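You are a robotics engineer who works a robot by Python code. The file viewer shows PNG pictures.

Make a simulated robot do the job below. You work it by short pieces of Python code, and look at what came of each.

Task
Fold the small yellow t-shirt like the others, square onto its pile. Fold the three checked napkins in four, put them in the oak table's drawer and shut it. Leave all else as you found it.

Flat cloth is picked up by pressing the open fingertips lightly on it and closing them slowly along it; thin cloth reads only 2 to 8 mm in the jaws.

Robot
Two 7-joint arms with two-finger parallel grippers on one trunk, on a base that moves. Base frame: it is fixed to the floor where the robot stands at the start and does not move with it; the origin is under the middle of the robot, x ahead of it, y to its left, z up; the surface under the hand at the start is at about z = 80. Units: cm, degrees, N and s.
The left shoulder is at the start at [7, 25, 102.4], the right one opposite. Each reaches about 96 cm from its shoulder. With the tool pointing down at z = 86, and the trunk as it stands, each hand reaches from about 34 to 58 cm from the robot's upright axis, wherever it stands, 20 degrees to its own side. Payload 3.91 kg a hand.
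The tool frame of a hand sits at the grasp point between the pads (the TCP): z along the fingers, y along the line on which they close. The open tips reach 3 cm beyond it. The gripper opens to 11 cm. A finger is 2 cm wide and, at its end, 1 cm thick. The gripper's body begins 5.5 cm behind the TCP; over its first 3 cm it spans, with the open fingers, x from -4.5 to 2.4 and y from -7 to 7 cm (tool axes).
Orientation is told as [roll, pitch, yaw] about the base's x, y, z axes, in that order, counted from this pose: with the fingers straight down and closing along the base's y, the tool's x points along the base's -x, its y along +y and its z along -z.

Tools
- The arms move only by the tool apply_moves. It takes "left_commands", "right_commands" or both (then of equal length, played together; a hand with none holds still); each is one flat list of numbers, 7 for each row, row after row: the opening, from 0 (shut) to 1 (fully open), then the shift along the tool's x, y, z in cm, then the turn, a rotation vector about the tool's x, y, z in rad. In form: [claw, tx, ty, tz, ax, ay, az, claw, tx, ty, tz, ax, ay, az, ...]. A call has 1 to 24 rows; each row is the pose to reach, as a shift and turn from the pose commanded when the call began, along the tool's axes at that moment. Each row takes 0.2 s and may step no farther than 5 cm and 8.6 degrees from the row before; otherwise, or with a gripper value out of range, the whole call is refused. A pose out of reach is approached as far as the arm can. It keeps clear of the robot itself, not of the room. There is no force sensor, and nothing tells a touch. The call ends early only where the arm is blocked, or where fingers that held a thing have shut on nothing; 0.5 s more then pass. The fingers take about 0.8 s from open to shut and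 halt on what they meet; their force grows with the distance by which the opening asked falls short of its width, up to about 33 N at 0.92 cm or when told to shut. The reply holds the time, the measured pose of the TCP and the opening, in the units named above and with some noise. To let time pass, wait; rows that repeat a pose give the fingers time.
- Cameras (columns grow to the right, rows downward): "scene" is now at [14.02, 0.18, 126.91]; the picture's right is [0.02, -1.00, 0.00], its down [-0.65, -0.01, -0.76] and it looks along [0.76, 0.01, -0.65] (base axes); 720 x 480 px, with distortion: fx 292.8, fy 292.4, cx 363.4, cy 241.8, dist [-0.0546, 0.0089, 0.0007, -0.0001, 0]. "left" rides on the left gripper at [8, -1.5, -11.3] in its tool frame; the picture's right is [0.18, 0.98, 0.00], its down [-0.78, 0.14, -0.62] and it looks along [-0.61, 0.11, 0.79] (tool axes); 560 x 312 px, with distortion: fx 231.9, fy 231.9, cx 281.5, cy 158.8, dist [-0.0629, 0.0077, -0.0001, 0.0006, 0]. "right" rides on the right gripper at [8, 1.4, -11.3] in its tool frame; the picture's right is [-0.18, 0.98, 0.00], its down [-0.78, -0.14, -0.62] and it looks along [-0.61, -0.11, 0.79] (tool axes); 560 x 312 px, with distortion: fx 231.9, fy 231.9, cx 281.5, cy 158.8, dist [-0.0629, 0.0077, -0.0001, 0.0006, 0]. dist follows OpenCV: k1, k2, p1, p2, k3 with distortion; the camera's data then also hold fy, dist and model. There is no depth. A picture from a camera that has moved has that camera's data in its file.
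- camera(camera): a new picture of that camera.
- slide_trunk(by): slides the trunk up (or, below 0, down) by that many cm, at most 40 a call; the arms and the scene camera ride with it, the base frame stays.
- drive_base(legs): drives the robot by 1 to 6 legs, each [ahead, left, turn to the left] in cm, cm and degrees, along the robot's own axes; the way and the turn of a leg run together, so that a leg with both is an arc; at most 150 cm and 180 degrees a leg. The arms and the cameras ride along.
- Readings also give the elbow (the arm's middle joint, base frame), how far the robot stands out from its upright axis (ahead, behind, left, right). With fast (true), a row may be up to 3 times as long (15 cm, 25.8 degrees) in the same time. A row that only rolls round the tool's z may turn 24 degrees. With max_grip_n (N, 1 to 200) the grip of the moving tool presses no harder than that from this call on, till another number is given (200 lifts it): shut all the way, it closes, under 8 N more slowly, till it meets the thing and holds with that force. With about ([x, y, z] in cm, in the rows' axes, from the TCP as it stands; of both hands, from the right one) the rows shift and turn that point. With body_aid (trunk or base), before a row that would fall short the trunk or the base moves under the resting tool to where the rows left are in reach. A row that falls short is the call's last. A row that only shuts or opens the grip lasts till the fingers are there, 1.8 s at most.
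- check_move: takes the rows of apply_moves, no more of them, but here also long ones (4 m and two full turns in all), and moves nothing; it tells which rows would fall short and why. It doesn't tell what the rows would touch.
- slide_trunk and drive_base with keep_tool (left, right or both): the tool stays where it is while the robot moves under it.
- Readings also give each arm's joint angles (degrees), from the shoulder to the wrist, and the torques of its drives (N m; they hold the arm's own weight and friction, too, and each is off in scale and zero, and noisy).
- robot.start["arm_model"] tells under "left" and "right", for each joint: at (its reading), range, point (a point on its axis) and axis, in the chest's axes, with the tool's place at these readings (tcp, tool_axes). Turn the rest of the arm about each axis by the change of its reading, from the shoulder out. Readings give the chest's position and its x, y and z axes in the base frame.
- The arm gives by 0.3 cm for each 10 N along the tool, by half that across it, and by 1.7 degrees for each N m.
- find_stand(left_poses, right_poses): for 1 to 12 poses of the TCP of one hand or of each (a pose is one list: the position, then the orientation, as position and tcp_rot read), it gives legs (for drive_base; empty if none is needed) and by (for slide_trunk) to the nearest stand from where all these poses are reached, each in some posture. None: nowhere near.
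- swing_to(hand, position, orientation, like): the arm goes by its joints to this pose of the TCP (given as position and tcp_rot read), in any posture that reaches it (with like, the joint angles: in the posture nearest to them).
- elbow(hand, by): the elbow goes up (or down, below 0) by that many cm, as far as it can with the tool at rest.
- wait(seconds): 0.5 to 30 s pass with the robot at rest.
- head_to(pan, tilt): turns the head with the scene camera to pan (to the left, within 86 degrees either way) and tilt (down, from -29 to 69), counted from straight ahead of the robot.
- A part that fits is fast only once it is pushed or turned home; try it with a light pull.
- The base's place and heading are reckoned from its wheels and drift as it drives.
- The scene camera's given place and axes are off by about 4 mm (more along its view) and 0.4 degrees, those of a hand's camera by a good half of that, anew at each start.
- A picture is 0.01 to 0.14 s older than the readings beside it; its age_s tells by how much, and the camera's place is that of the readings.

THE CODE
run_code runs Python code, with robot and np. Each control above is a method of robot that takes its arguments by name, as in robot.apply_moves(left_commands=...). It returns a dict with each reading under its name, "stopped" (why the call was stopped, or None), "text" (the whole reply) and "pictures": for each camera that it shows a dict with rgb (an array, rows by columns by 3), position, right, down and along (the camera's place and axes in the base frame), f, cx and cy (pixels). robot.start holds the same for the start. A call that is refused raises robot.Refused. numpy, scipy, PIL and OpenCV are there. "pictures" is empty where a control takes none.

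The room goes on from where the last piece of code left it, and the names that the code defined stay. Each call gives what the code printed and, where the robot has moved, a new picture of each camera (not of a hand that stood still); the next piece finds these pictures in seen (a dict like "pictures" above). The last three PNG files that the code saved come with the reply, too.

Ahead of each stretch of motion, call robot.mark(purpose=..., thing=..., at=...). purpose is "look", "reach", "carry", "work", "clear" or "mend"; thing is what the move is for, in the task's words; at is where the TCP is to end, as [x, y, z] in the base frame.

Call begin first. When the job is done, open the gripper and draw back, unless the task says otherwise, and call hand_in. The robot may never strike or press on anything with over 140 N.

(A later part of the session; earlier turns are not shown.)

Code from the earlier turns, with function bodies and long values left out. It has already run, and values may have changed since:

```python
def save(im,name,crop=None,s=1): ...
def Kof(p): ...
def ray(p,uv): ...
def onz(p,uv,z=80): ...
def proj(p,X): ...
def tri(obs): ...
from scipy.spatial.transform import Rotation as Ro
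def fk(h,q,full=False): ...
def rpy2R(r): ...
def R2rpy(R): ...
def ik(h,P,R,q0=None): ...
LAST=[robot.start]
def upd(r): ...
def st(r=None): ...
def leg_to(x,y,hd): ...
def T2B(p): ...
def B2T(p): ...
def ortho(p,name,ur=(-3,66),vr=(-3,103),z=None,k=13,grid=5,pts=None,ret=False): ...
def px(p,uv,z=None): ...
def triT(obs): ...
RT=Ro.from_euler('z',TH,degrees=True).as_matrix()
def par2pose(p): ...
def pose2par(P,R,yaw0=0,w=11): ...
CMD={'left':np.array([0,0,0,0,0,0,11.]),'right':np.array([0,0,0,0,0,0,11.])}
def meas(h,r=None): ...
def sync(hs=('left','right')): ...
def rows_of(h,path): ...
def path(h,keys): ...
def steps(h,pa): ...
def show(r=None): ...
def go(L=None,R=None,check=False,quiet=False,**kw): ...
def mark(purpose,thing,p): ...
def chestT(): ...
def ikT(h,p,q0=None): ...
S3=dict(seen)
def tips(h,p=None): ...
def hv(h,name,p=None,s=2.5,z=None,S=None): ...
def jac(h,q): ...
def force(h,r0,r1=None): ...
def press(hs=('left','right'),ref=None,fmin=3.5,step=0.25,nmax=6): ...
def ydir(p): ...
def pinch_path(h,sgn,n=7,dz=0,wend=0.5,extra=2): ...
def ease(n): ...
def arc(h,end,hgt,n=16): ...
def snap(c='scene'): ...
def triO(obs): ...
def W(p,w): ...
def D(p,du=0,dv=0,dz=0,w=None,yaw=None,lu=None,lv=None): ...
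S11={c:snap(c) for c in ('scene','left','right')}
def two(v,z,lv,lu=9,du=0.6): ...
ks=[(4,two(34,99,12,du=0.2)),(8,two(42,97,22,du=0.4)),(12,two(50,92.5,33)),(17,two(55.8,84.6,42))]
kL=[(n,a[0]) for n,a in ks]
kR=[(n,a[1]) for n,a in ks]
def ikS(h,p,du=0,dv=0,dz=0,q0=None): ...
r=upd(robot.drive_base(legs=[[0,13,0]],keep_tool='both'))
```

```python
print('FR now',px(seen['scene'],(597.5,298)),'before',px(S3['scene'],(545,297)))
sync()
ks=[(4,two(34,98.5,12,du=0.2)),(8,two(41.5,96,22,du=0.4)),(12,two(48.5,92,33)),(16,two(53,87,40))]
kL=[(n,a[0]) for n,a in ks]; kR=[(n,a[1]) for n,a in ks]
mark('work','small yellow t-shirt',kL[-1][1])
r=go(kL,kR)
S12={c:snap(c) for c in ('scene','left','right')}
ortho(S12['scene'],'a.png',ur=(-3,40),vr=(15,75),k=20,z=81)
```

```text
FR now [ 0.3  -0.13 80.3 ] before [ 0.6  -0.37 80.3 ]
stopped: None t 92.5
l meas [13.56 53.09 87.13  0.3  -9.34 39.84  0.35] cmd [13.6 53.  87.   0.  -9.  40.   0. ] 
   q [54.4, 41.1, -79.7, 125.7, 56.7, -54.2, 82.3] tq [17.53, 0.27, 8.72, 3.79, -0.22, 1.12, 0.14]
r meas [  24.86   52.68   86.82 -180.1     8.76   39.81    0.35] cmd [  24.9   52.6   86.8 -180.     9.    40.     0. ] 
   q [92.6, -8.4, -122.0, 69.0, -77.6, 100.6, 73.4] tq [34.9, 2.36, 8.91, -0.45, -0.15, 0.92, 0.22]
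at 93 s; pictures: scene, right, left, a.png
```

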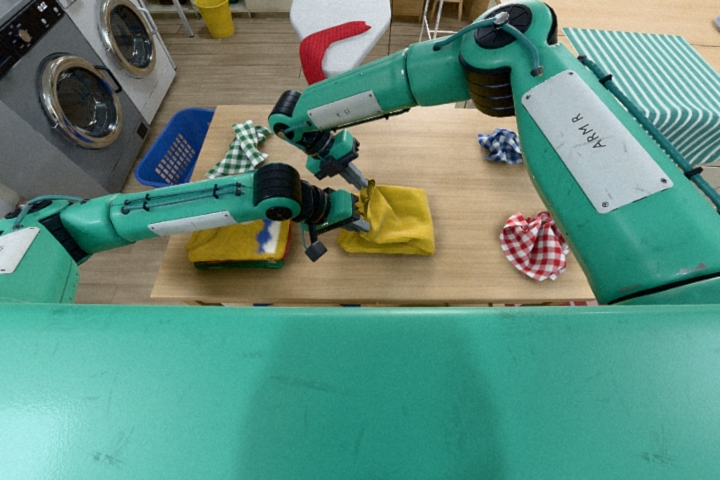

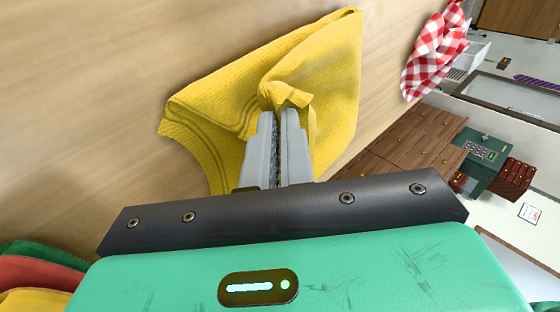

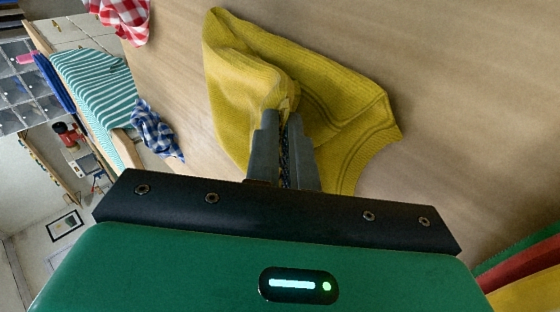

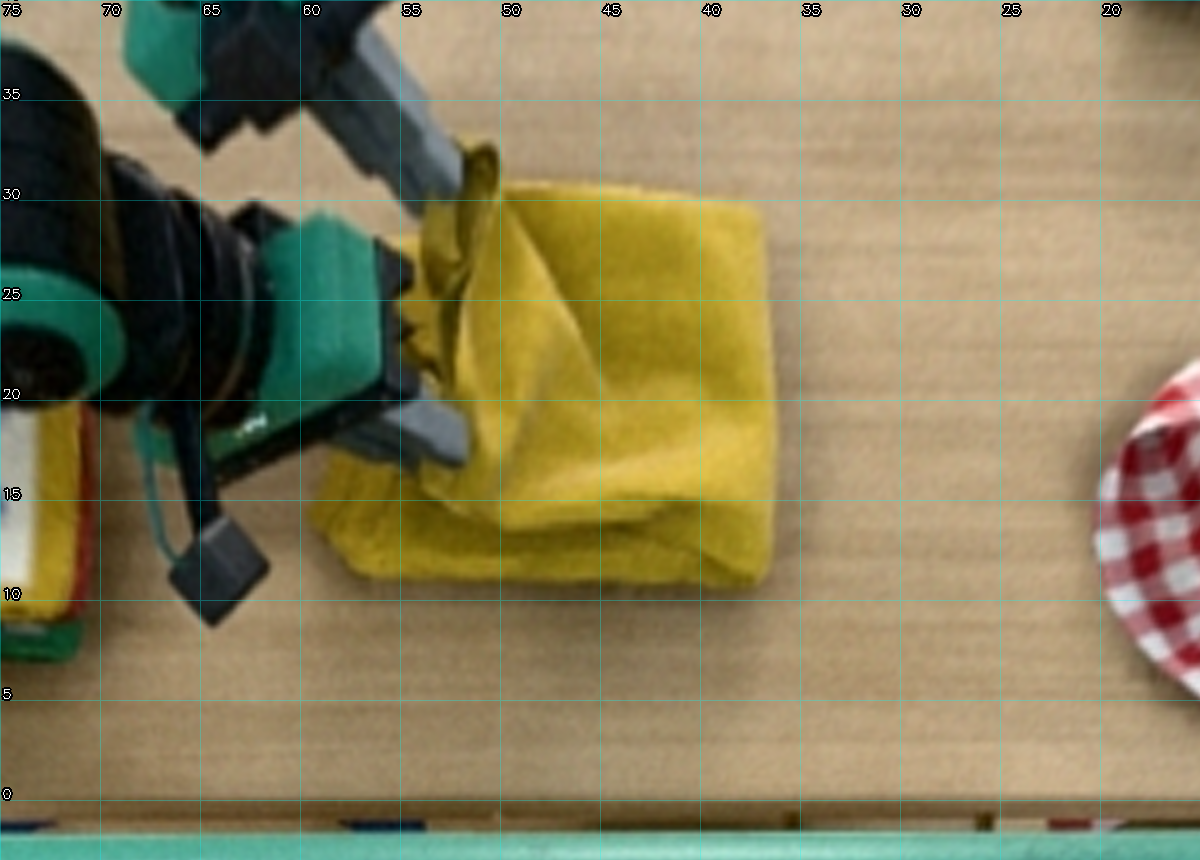

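```python
eL=[13.0,57.0,84.2,0,-9,44,0]; eR=[25.0,56.7,84.0,-180,9,44,0]
go([(6,eL)],[(6,eR)],check=True)
mark('work','small yellow t-shirt',eL)
r=go([(6,eL)],[(6,eR)])
S12={c:snap(c) for c in ('scene','left','right')}
ortho(S12['scene'],'a.png',ur=(-3,40),vr=(15,75),k=20,z=82); save(S12['left'],'b.png',(170,0,440,200),4); save(S12['right'],'c.png',(130,0,400,200),4)
```

```text
{'left': array([1.2, 1. ]), 'right': array([1.2, 1. ])} every row is in reach
stopped: None t 94.2
l meas [13.   57.15 84.37  0.15 -9.41 44.03  0.35] cmd [13.  57.  84.2  0.  -9.  44.   0. ] 
   q [49.6, 49.2, -80.0, 125.5, 59.6, -43.9, 73.3] tq [15.57, 2.48, 8.39, 4.78, -0.08, 1.02, 0.09]
r meas [  24.99   56.8    84.05 -179.92    8.67   43.81    0.35] cmd [  25.    56.7   84.  -180.     9.    44.     0. ] 
   q [87.2, -17.4, -124.5, 55.7, -78.6, 104.0, 70.1] tq [34.48, -0.22, 7.21, -1.06, -0.17, 0.86, 0.29]
at 95 s; pictures: scene, right, left, a.png, b.png, c.png
```

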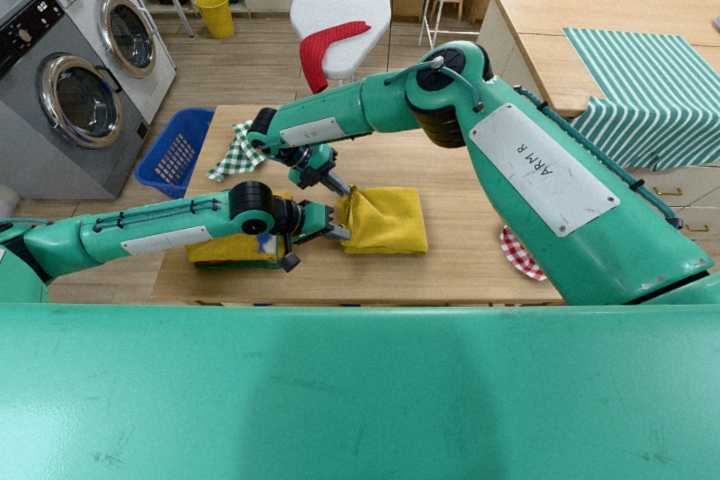

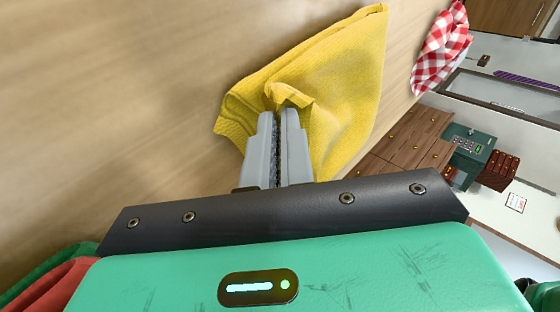

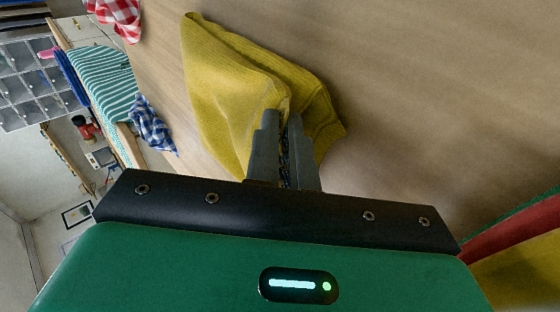

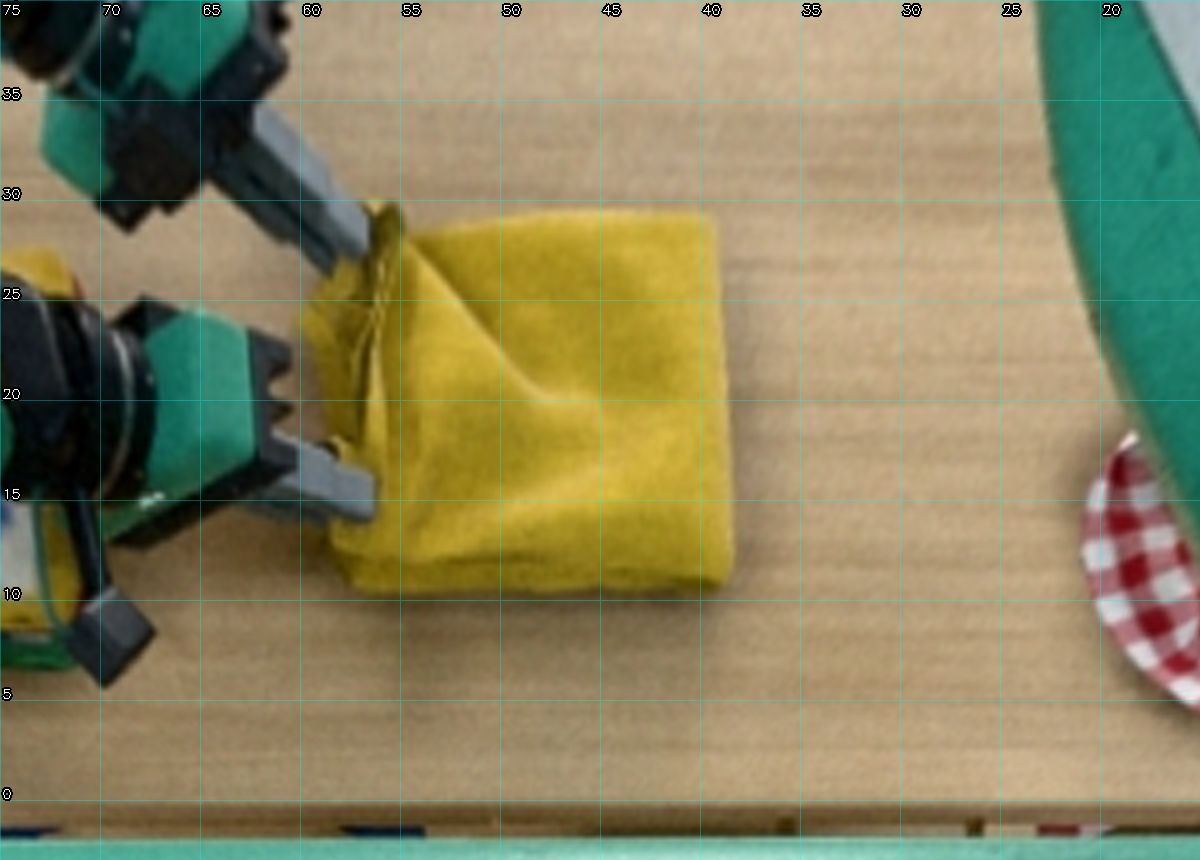

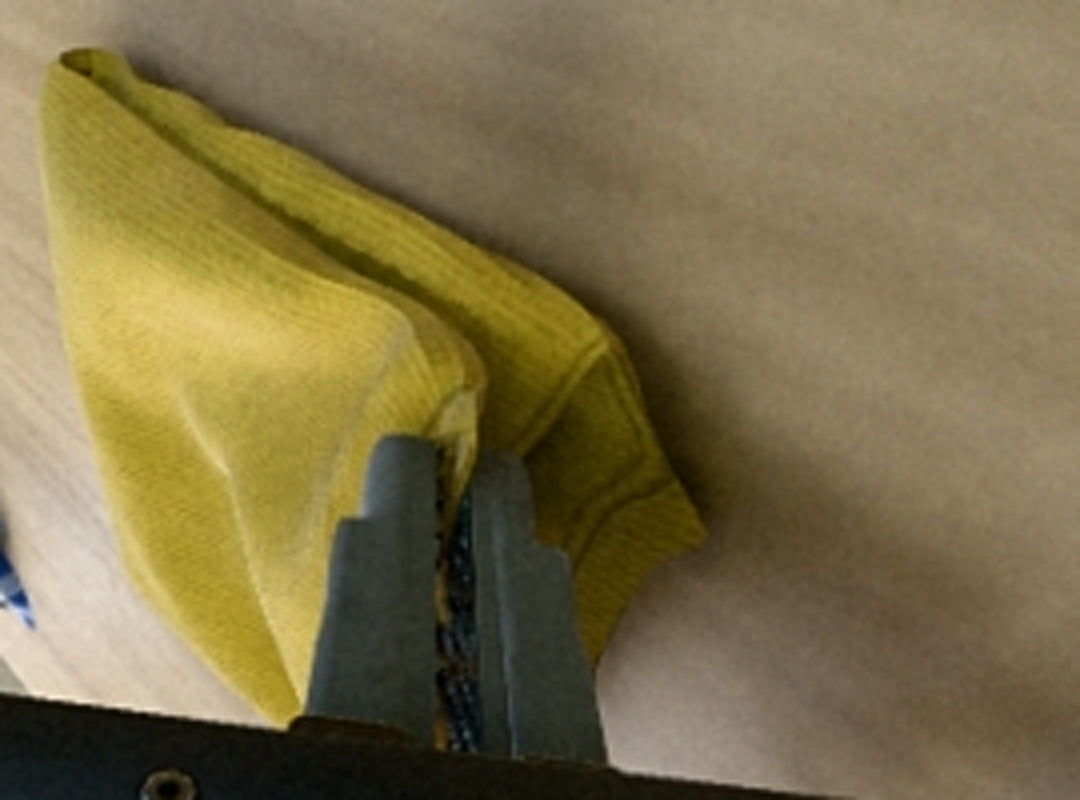

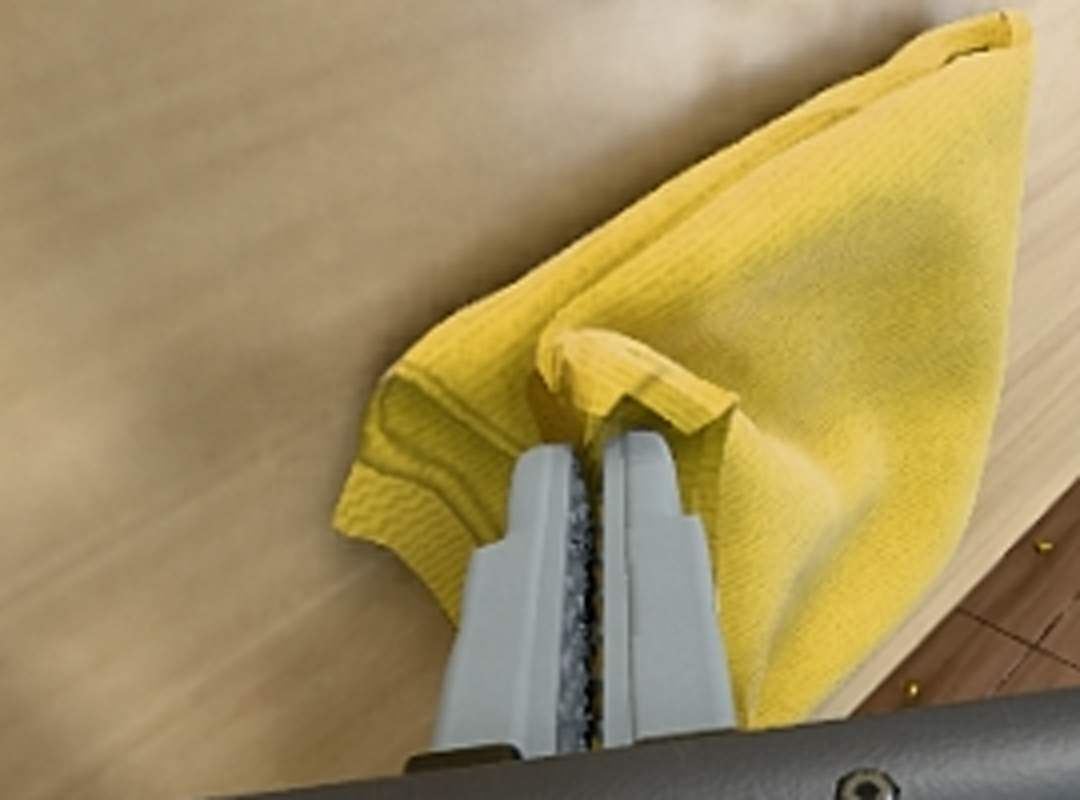

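```python
kL=[(2,[13,57.2,83.6,0,-9,43,0]),(4,[13,56.9,83.9,0,-9,42,1.5]),(5,[13,57,84,0,-9,42,1.7]),(9,[13,59.8,86.3,0,-9,34,2.0]),(13,[12.5,57,92,0,-9,18,3]),(19,[12,48,95,0,-9,0,4.5])]
kR=[(2,[25,56.9,83.4,-180,9,43,0]),(4,[25,56.6,83.7,-180,9,42,1.5]),(5,[25,56.7,83.8,-180,9,42,1.7]),(9,[25,59.5,86.1,-180,9,34,2.0]),(13,[26,56,92,-180,9,18,3]),(19,[28,42,96,-180,9,-5,4.5])]
go(kL,kR,check=True)
mark('clear','small yellow t-shirt',kL[-1][1])
r=go(kL,kR)
S13={c:snap(c) for c in ('scene','left','right')}
ortho(S13['scene'],'a.png',ur=(0,40),vr=(25,75),k=20,z=82);ortho(S13['left'],'b.png',ur=(0,40),vr=(25,75),k=20,z=82);ortho(S13['right'],'c.png',ur=(0,40),vr=(25,75),k=20,z=82)
```

```text
{'left': array([2.3, 4.4]), 'right': array([3.6, 5. ])} every row is in reach
stopped: None t 102.4
l meas [11.88 48.08 95.09 -0.11 -9.   -0.18  4.51] cmd [12.  48.  95.   0.  -9.   0.   4.5] 
   q [77.5, 10.6, -85.2, 116.7, 71.2, -101.1, 103.2] tq [21.35, -1.6, 9.53, 0.59, -0.34, 0.45, -0.03]
r meas [  27.95   42.02   96.04 -180.13    8.9    -5.18    4.54] cmd [  28.    42.    96.  -180.     9.    -5.     4.5] 
   q [97.4, 31.7, -104.8, 94.0, -73.4, 77.7, 58.7] tq [33.79, -0.41, 11.68, 0.54, 0.11, -0.08, 0.27]
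at 102 s; pictures: scene, right, left, a.png, b.png, c.png
```

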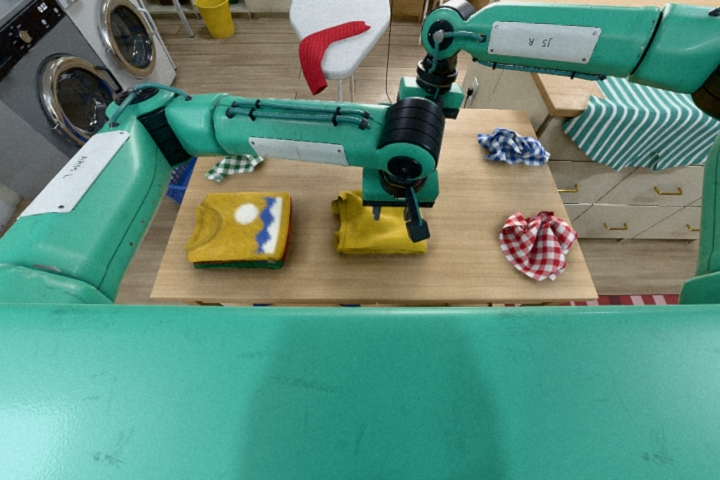

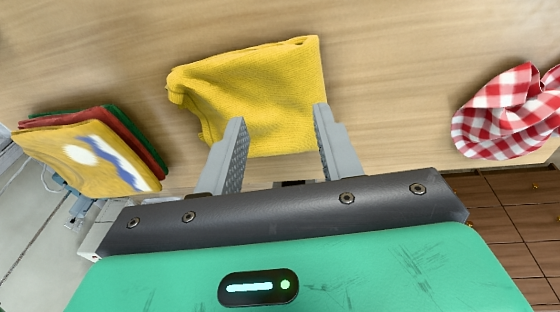

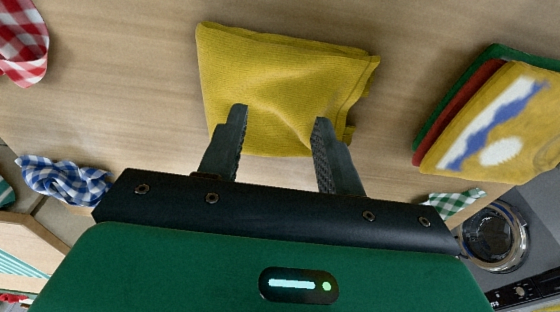

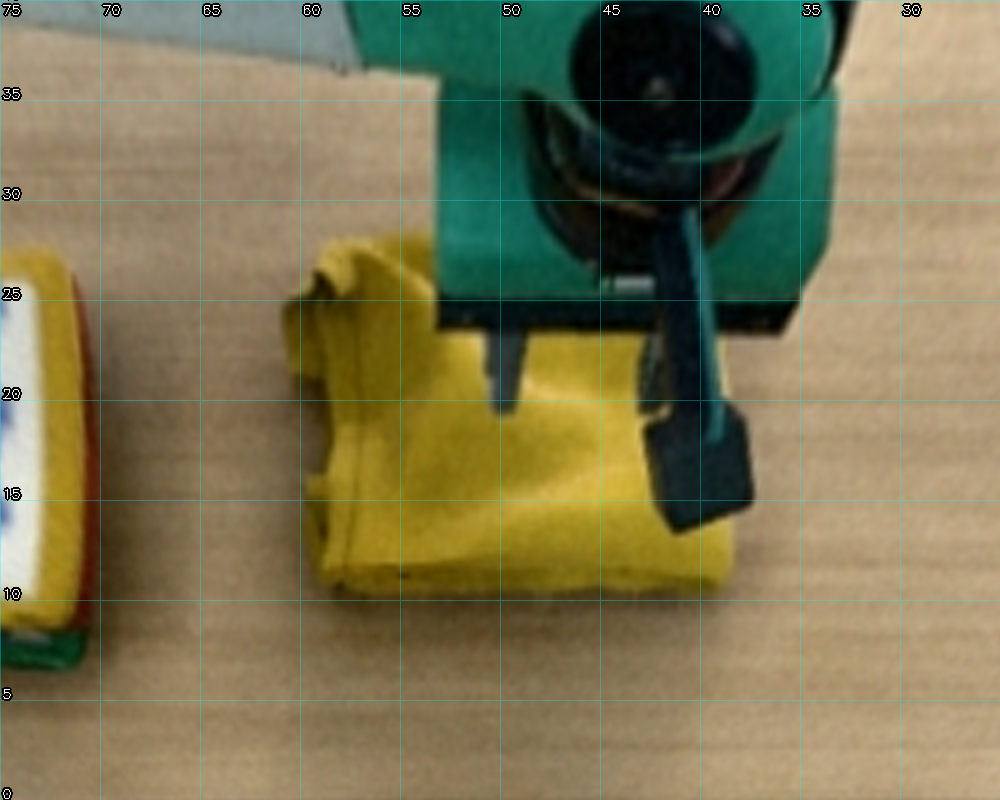

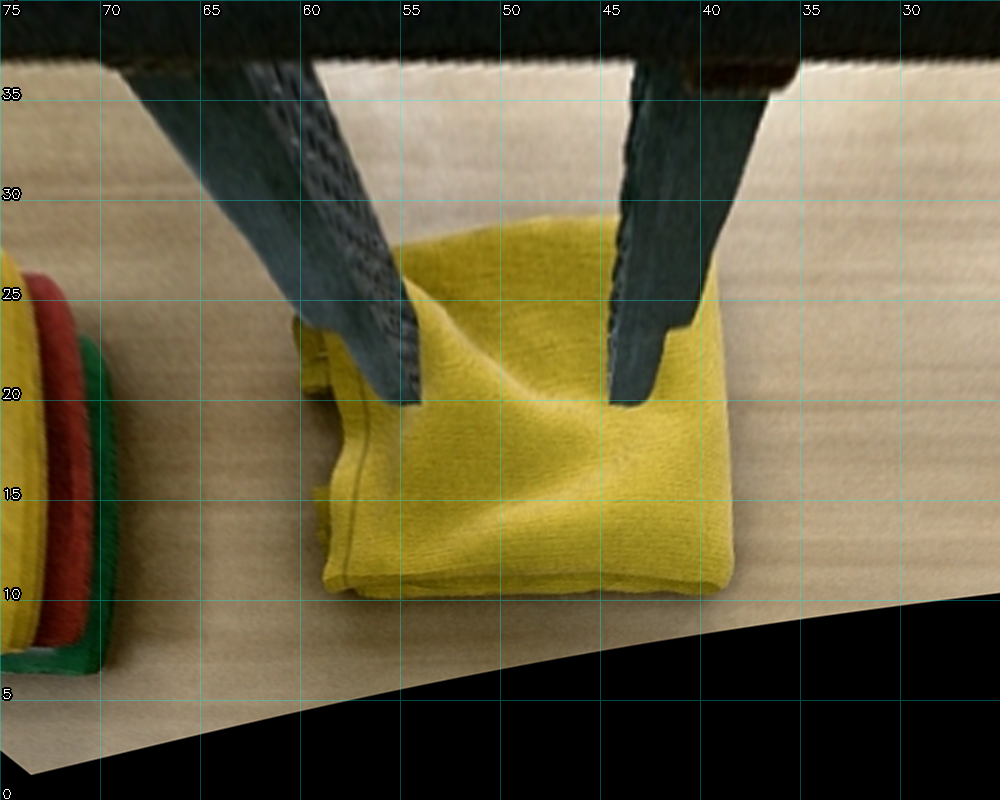

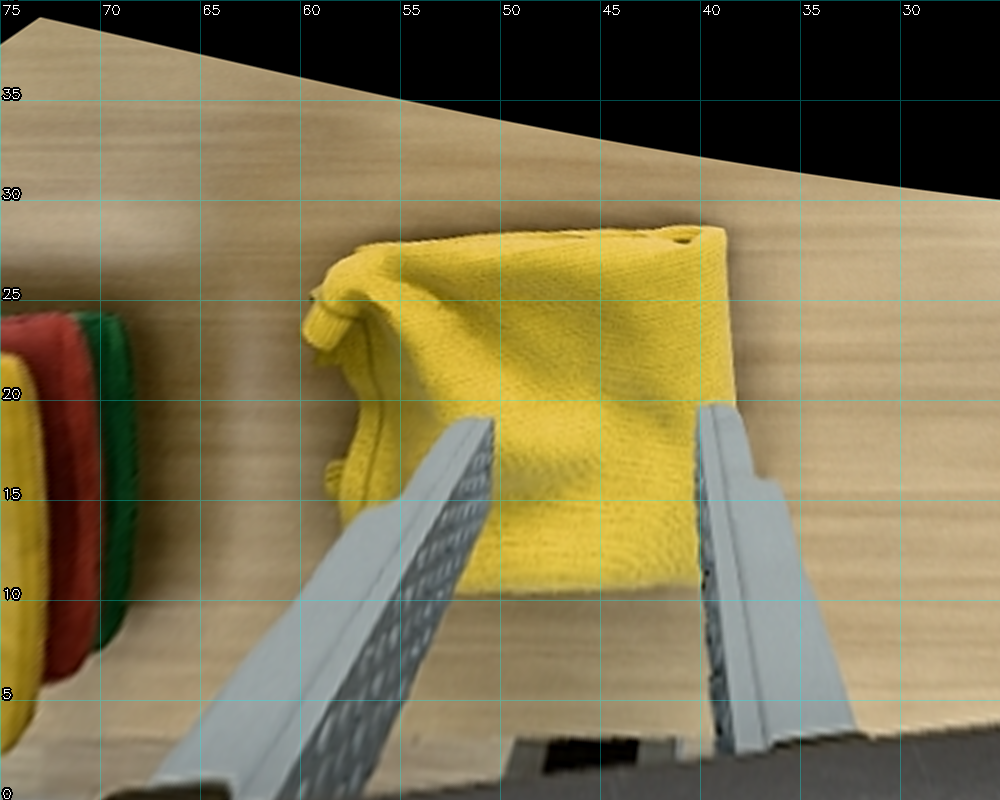

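```python
def pair(cu,cv,z,phi,lu=0,lv=0,half=6.0,apart=13,w=0,ry=0,first='left'):
    """two hands on a line; at phi=0 the left is the near one"""
    a=np.radians(phi); d=np.array([np.cos(a),np.sin(a)]); c=np.array([cu,cv]); l=np.array([lu,lv])
    return np.r_[c-half*d,z,phi,l-apart*d,w],np.r_[c+half*d,z-0.15,phi+ry,l+apart*d,w]
seq=[pair(19.5,39.5,86,0,0,-20,w=4.5),pair(19.5,39.5,81,0,0,-20,w=4.5),pair(19.5,42,92,0,0,-10),pair(20,50,104,0,0,0),pair(22,56,108,-45),pair(22,63,110,-90),pair(20,72,111,-135),pair(15,86,111,-180,0,-5),pair(14.3,84,104,-180,0,-20),pair(14.3,77,96,-180,0,-35),pair(14.3,71.5,89,-180,0,-45)]
for dz in (0,8):
  q={h:LAST[0][h+'_joint angles'] for h in ('left','right')}
  print('dz',dz)
  for a,b in seq:
    o=[]
    for h,p in (('left',a),('right',b)):
        q[h],e=ikS(h,p,0,0,dz,q[h]); o+=[q[h],e]
    print(*o)
pre=[(D(CMD['left'],0,-4,-3),D(CMD['right'],0,0,-3,yaw=-90))]
go(np.array([a for a,b in pre+seq]),np.array([b for a,b in pre+seq]),check=True)
```

```text
dz 0
[  75.  -12.  -98.   88.   67. -108.  101.] 0.0 [ 103.   28. -145.   86.  -12.   45.  170.] 10.4
[  72.  -12. -102.   85.   63. -104.  100.] 0.0 [  98.   27. -145.   83.  -13.   42.  170.] 9.2
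[  78.   -3.  -91.  102.   68. -106.  102.] 0.0 [ 110.   24. -145.   84.  -13.   51.  170.] 15.9
[  84.   12.  -76.  117.   78. -108.  101.] 0.0 [ 123.   10. -145.   81.   -9.   63.  170.] 21.6
[  83.   32.  -66.  121.   86. -102.   41.] 0.0 [ 113.   21. -108.   90.  124.  -76.  106.] 0.0
[  80.   41.  -58.  111.   96. -105.  -21.] 0.0 [ 125.   17. -116.  101.  127.  -59.  159.] 0.0
[  83.   45.  -61.  100.  102. -113.  -76.] 0.0 [ 147.   -6. -135.  101.  162.  -38.  170.] 10.5
[ 104.   55.  -89.  103.  107. -113. -129.] 0.0 [ 118.   -4. -123.   95.  162.  -10.  170.] 37.0
[ 101.   48.  -98.  108.   98. -113. -121.] 0.0 [  96.    2. -121.  111.  162.   26.  170.] 28.8
[  96.   31. -108.  104.   93. -113. -108.] 0.0 [  88.    9. -123.  119.  162.   35.  170.] 17.8
[  91.   17. -115.   94.   91. -113. -102.] 0.0 [  83.   13. -126.  120.  162.   35.  170.] 9.4
dz 8
[  69.  -12. -104.   83.   61. -102.   99.] 0.0 [  95.   26. -145.   81.  -13.   40.  170.] 8.6
[  65.  -13. -108.   78.   58.  -97.   98.] 0.0 [  90.   24. -145.   77.  -13.   39.  170.] 7.4
[  73.   -3.  -98.   98.   62. -100.  102.] 0.0 [ 101.   23. -145.   81.  -14.   45.  170.] 14.5
[  80.   14.  -85.  118.   70. -101.  101.] 0.0 [ 115.   12. -145.   81.   -9.   54.  170.] 21.0
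[ 81.  35. -78. 123.  79. -91.  41.] 0.0 [ 106.   21. -110.   92.  118.  -70.  107.] 0.0
[ 80.  46. -71. 114.  93. -92. -23.] 0.0 [ 117.   17. -117.  103.  117.  -54.  164.] 0.0
[  80.   48.  -69.  103.   99. -103.  -79.] 0.0 [ 140.   -9. -139.  104.  162.  -27.  170.] 10.1
[  85.   56.  -76.  106.   96. -113. -128.] 0.0 [ 105.   -4. -125.  100.  162.    9.  170.] 34.9
[  85.   49.  -89.  108.   87. -113. -120.] 0.0 [  88.   -1. -124.  107.  162.   30.  170.] 26.1
[  84.   31. -103.  101.   82. -113. -109.] 0.0 [  82.    6. -126.  112.  162.   35.  170.] 14.9
[  79.   17. -112.   88.   81. -113. -104.] 0.0 [  77.   10. -128.  112.  162.   34.  170.] 6.6
{'left': array([14.8, 45.8]), 'right': array([19.7, 92. ])} left hand would fall short: row 9, 10, 11, 12 (row 9: the arm would meet the other arm; short by 6.0 cm and 197.0 degrees; another posture of the arm reaches the last pose; with body_aid the robot looks for a place from which the rows are in reach)
right hand would fall short: row 2, 3, 4, 5, 9, 10 (row 2: joint 3, 7 at its end (1 is at the shoulder); short by 0.9 cm and 29.0 degrees; the last pose is in reach with the trunk moved by 5.0 cm; with body_aid the robot looks for a place from which the rows are in reach)
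at 102 s; pictures: scene
```

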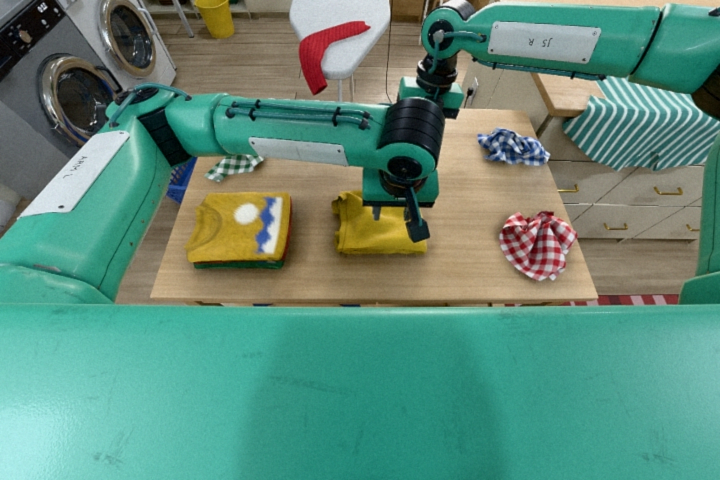

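```python
def follow(h,keys,q0,du=0,dv=0,dz=0,n=3):
    q=np.array(q0,float); out=[]; prev=keys[0]
    for k in keys:
        for t in np.arange(1,n+1)/n: q,e=ikS(h,prev+(k-prev)*t,du,dv,dz,q)
        out.append((q,e)); prev=k
    return out
for name,ry,q0 in (('B',0,[97,31,-105,94,-73,50,-121]),('A',-180,[97,31,-105,94,107,-50,-121])):
    print(name)
    ks=[D(b,yaw=b[3]+ry) for a,b in seq]
    for q,e in follow('right',ks,q0,dz=5): print('  ',q,e)
```

```text
B
   [  84.   37. -111.   90.  -68.   58. -138.] 0.0
   [  80.   35. -112.   86.  -69.   55. -141.] 0.0
   [  93.   31. -114.   93.  -70.   66. -127.] 0.0
   [ 104.   18. -110.   88.  -63.   80. -117.] 0.0
   [ 111.   20. -113.   92.  -57.   70.  -74.] 0.0
   [ 123.   15. -120.  103.  -56.   53.  -20.] 0.0
   [ 140.   -8. -125.  104.  -47.   39.   37.] 0.0
   [106. -21. -90.  84. -89.  81. 106.] 2.5
   [  95.  -16.  -94.   95. -107.   70.  116.] 0.0
   [  82.    0. -102.  112. -133.   56.  125.] 0.0
   [  69.   13. -106.  116. -154.   45.  126.] 0.0
A
   [  84.   37. -111.   90.  112.  -58. -138.] 0.0
   [  80.   35. -112.   86.  111.  -55. -141.] 0.0
   [  93.   31. -114.   93.  110.  -66. -127.] 0.0
   [ 104.   18. -110.   88.  117.  -80. -117.] 0.0
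   [ 111.   20. -113.   92.  123.  -70.  -74.] 0.0
   [ 123.   15. -120.  103.  124.  -53.  -20.] 0.0
   [ 140.   -8. -125.  104.  133.  -39.   37.] 0.0
   [106. -21. -90.  84.  91. -81. 106.] 2.5
   [ 95. -16. -94.  95.  73. -70. 116.] 0.0
   [  82.    0. -102.  112.   47.  -56.  125.] 0.0
   [  69.   13. -106.  116.   26.  -45.  126.] 0.0
at 102 s; pictures: none, as the robot has not moved
```

```python
def rows_of(h,path):
    P0,Rr=par2pose(CMD[h]); out=[]; prev=np.zeros(3)
    for p in path:
        P,R=par2pose(p); rv=Ro.from_matrix(Rr.T@R).as_rotvec(); n=np.linalg.norm(rv)
        if n>1e-6:
            alt=rv*(1-2*np.pi/n)
            if np.linalg.norm(alt-prev)<np.linalg.norm(rv-prev): rv=alt
        prev=rv
        out+=[float(np.clip(p[6]/11,0,1))]+list(map(float,Rr.T@(P-P0)))+list(map(float,rv))
    return out
seq=[pair(19.5,39.5,86,0,0,-20,w=4.5),pair(19.5,39.5,81,0,0,-20,w=4.5),pair(19.5,42,92,0,0,-10),pair(21,49,104,0,0,0),pair(24,54,106,-45),pair(25,58,108,-90),pair(22,66,110,-135,0,-8),pair(17,76,110.5,-170,0,-14),pair(14.3,85,110,-180,0,-20),pair(14.3,84,104,-180,0,-25),pair(14.3,77,96,-180,0,-35),pair(14.3,71.5,89,-180,0,-45)]
pre=[(D(CMD['left'],0,-2,-1),D(CMD['right'],2,0,-1,yaw=-120)),(D(CMD['left'],0,-4,-3),D(CMD['right'],2,0,-3,yaw=-60))]
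go(np.array([a for a,b in pre+seq]),np.array([b for a,b in pre+seq]),check=True)
```

```text
{'left': array([14.3, 46.3]), 'right': array([14.9, 62.8])} every row is in reach
at 102 s; pictures: scene
```

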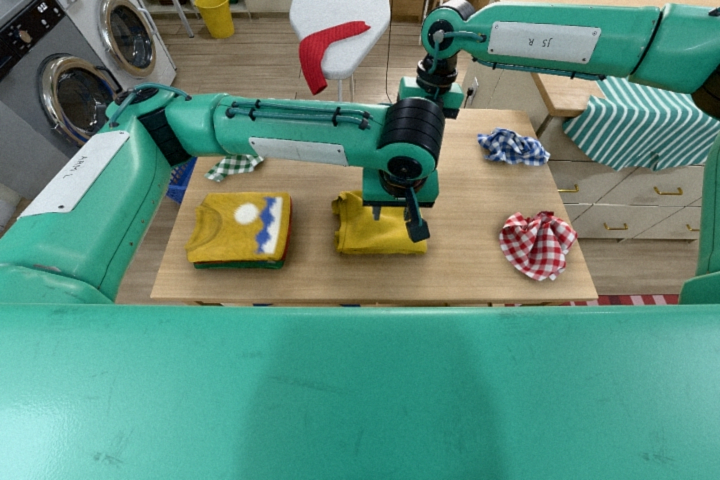

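```python
a,b=pair(19.6,39.9,85,2.6,0,-29,w=4.0)
b[1]-=0.3
kL=[(8,[12.5,42,90,2,-13,-18,4]),(13,a)]; kR=[(8,[27.5,40,90.5,-35,13,-18,4]),(13,b)]
go(kL,kR,check=True)
mark('reach','small yellow t-shirt',a)
r=go(kL,kR)
S14={c:snap(c) for c in ('scene','left','right')}
hv('left','a.png',S=S14,z=81);hv('right','b.png',z=81,S=S14)
```

```text
{'left': array([1.6, 3. ]), 'right': array([ 1.6, 25.1])} every row is in reach
stopped: None t 105.5
l meas [ 13.48  39.76  85.17   2.52 -12.82 -29.33   4.19] cmd [ 13.61  39.63  85.     2.6  -12.99 -29.59   4.  ] 
   q [82.9, -18.5, -110.0, 81.4, 79.3, -104.0, 104.5] tq [21.8, -2.11, 9.48, 0.46, -0.44, -0.07, 0.05]
r meas [ 25.55  39.9   84.93   2.52  13.06 -28.36   3.94] cmd [ 25.59  39.87  84.85   2.6   12.99 -28.41   4.  ] 
   q [69.2, 42.8, -85.7, 93.0, -75.2, 68.2, -140.3] tq [30.66, 4.6, 11.27, 2.95, 0.32, -0.2, 0.22]
at 105 s; pictures: scene, right, left, a.png, b.png
```

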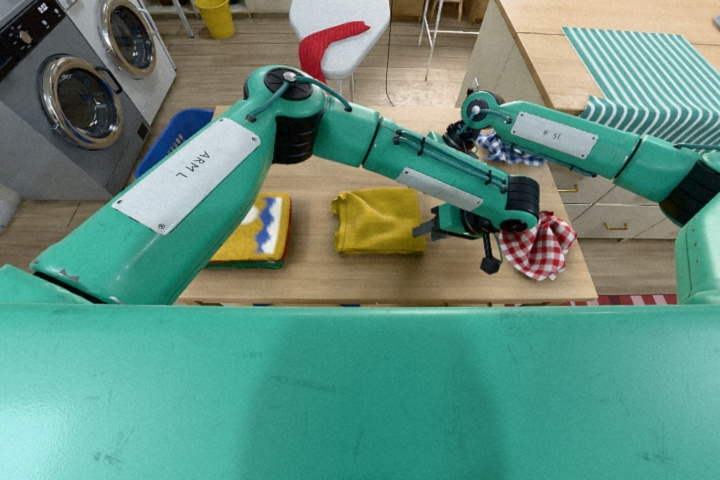

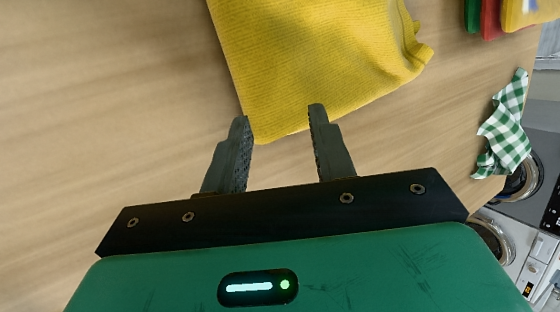

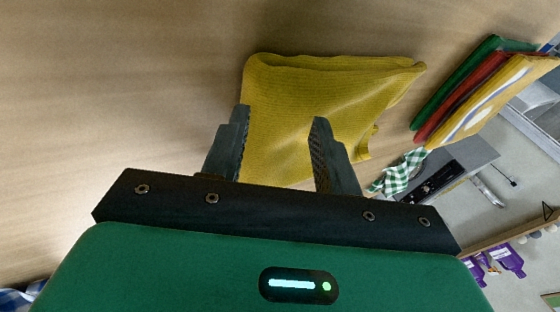

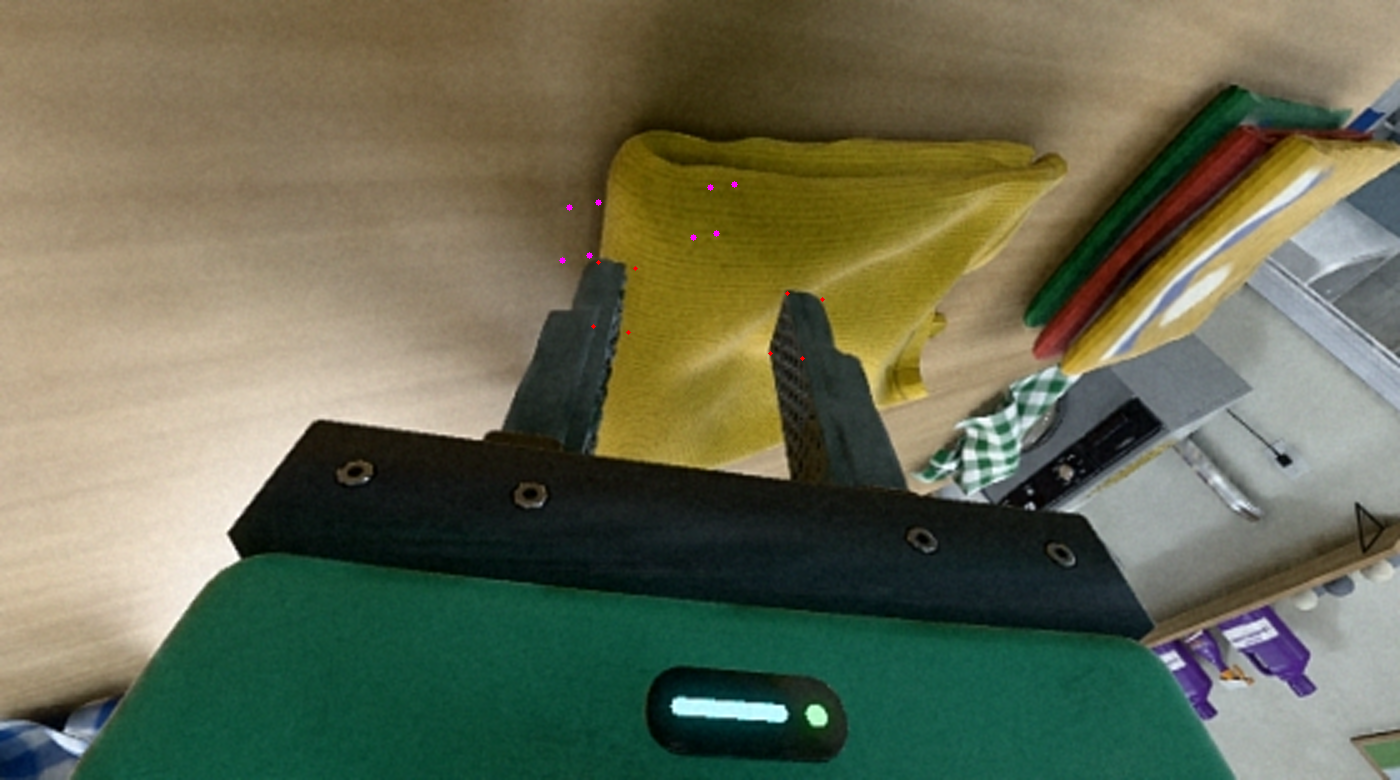

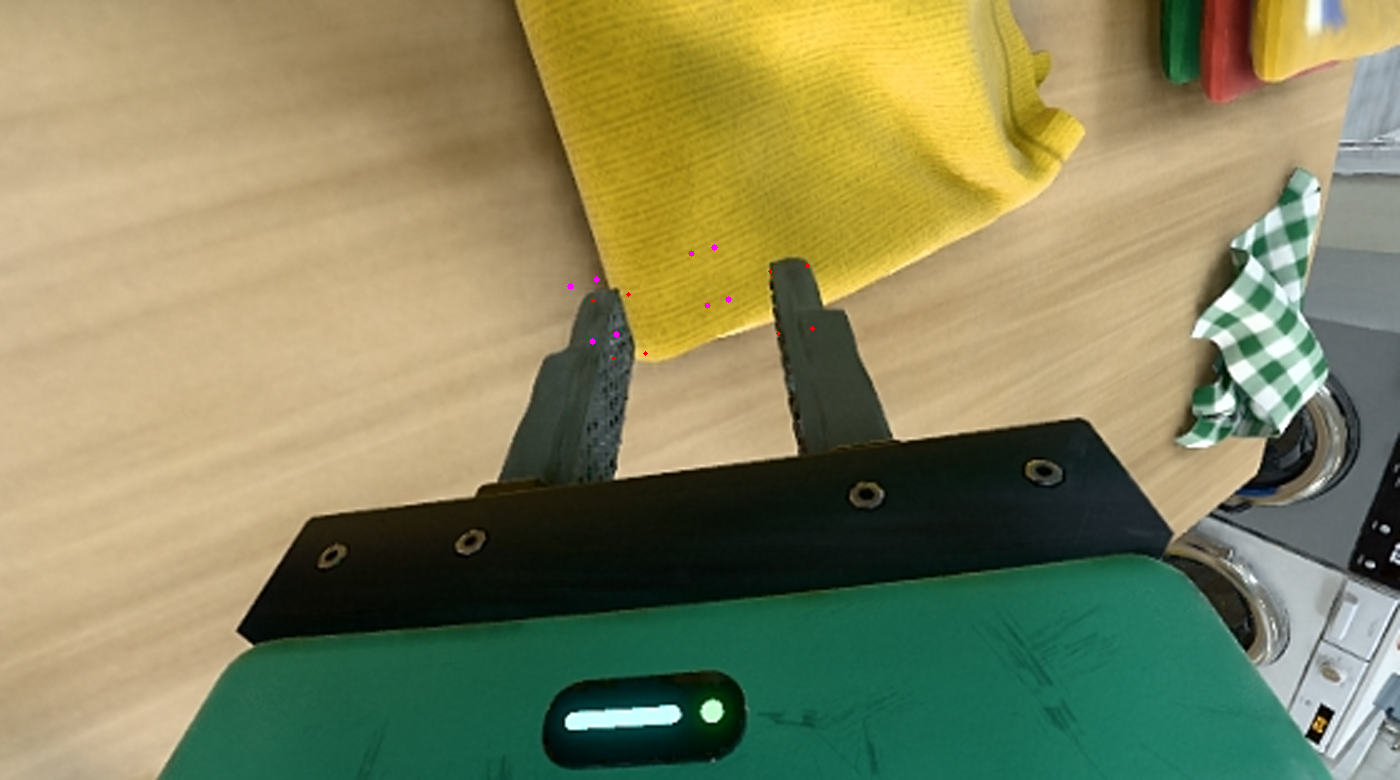

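```python
def axT(p): return RT.T@par2pose(p)[1]
def lowz(p,w=None):
    p=np.array(p,float); A=axT(p); w=p[6] if w is None else w
    return min(p[2]+(A@[sx,sy*(w/2+1),0])[2] for sx in (-1,1) for sy in (-1,1))
def close_path(h,n=7,shift=(0,0),wend=0.7,extra=2,dz=0):
    """close while the lowest fingertip stays at its height and the centre shifts by 'shift'"""
    p0=CMD[h].copy(); z0=lowz(p0); out=[]
    for i in range(1,n+1):
        p=p0.copy(); p[6]=p0[6]*(1-i/n); w=max(p[6],wend); f=(p0[6]-w)/(p0[6]-wend)
        p[:2]+=f*np.array(shift); p[2]+=z0+dz*f-lowz(p,w); out.append(p)
    return np.array(out+[out[-1]]*extra)
ref=LAST[0]
a=D(CMD['left'],0,-0.1); a[2]+=80.15-lowz(a); b=D(CMD['right'],0,0.1); b[2]+=80.0-lowz(b); print(a,b)
mark('reach','small yellow t-shirt',a)
go([(4,a),(6,D(a,0,0.8))],[(4,b),(6,D(b,0,0.8))],quiet=True)
print(force('left',ref),force('right',ref),meas('left'),meas('right'))
```

```text
[ 13.61  39.53  81.82   2.6  -12.99 -29.59   4.  ] [ 25.59  39.97  81.64   2.6   12.99 -28.41   4.  ]
[ 0.68 -0.56  0.15] [ 0.11 -0.81  1.35] [ 13.53  40.49  81.98   2.59 -12.99 -29.43   3.9 ] [ 25.6   40.83  81.67   2.5   13.15 -28.25   3.94]
at 107 s; pictures: scene, right, left
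```

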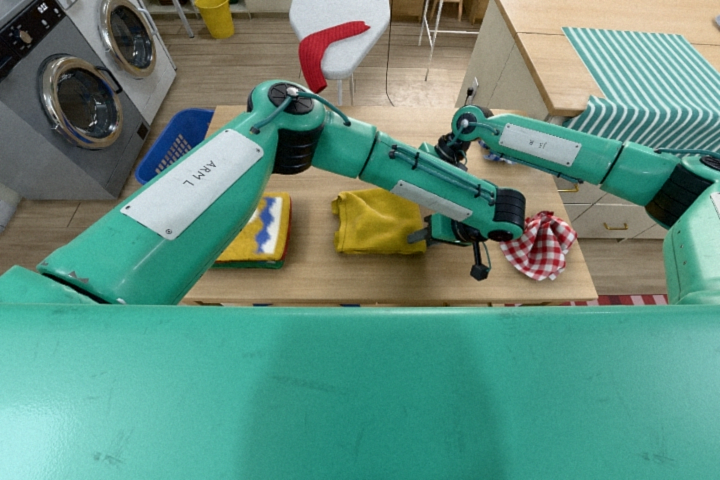

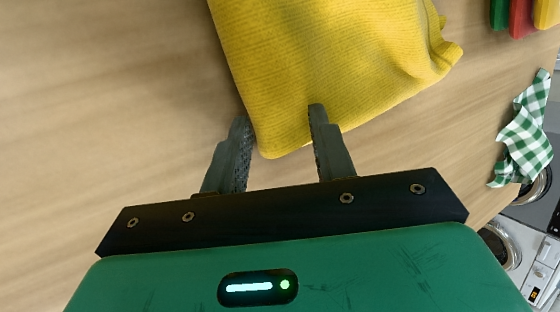

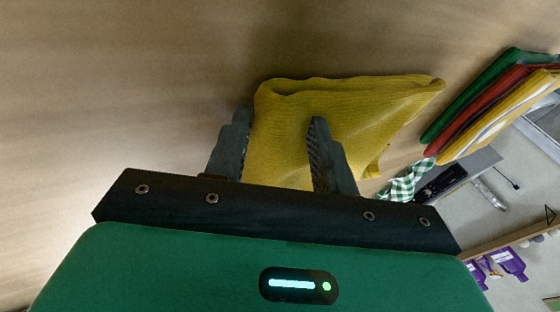

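```python
mark('reach','small yellow t-shirt',CMD['left'])
r=go(close_path('left',7,(0,-0.3),dz=-0.3),close_path('right',7,(0,-0.3),dz=-0.15))
print(force('left',ref),force('right',ref))
S15={c:snap(c) for c in ('scene','left','right')}
save(S15['left'],'a.png',(200,30,460,200),5); save(S15['right'],'b.png',(170,0,470,200),4)
```

```text
stopped: None t 114.5
l meas [ 13.53  40.19  81.15   2.41 -13.19 -30.07   0.77] cmd [ 13.61  40.03  80.73   2.6  -12.99 -29.59   0.  ] 
   q [79.7, -19.3, -113.9, 78.6, 77.1, -101.4, 104.1] tq [18.49, -3.23, 7.46, 0.86, -0.05, 0.86, 0.25]
r meas [ 25.57  40.56  80.9    2.74  12.9  -28.83   0.86] cmd [ 25.59  40.47  80.69   2.6   12.99 -28.41   0.  ] 
   q [66.5, 40.9, -87.5, 89.8, -76.1, 64.7, -143.1] tq [28.0, 5.13, 9.89, 2.25, -0.19, -0.37, 0.25]
[1.64 0.76 8.06] [-1.05 -0.46  4.95]
at 115 s; pictures: scene, right, left, a.png, b.png
```

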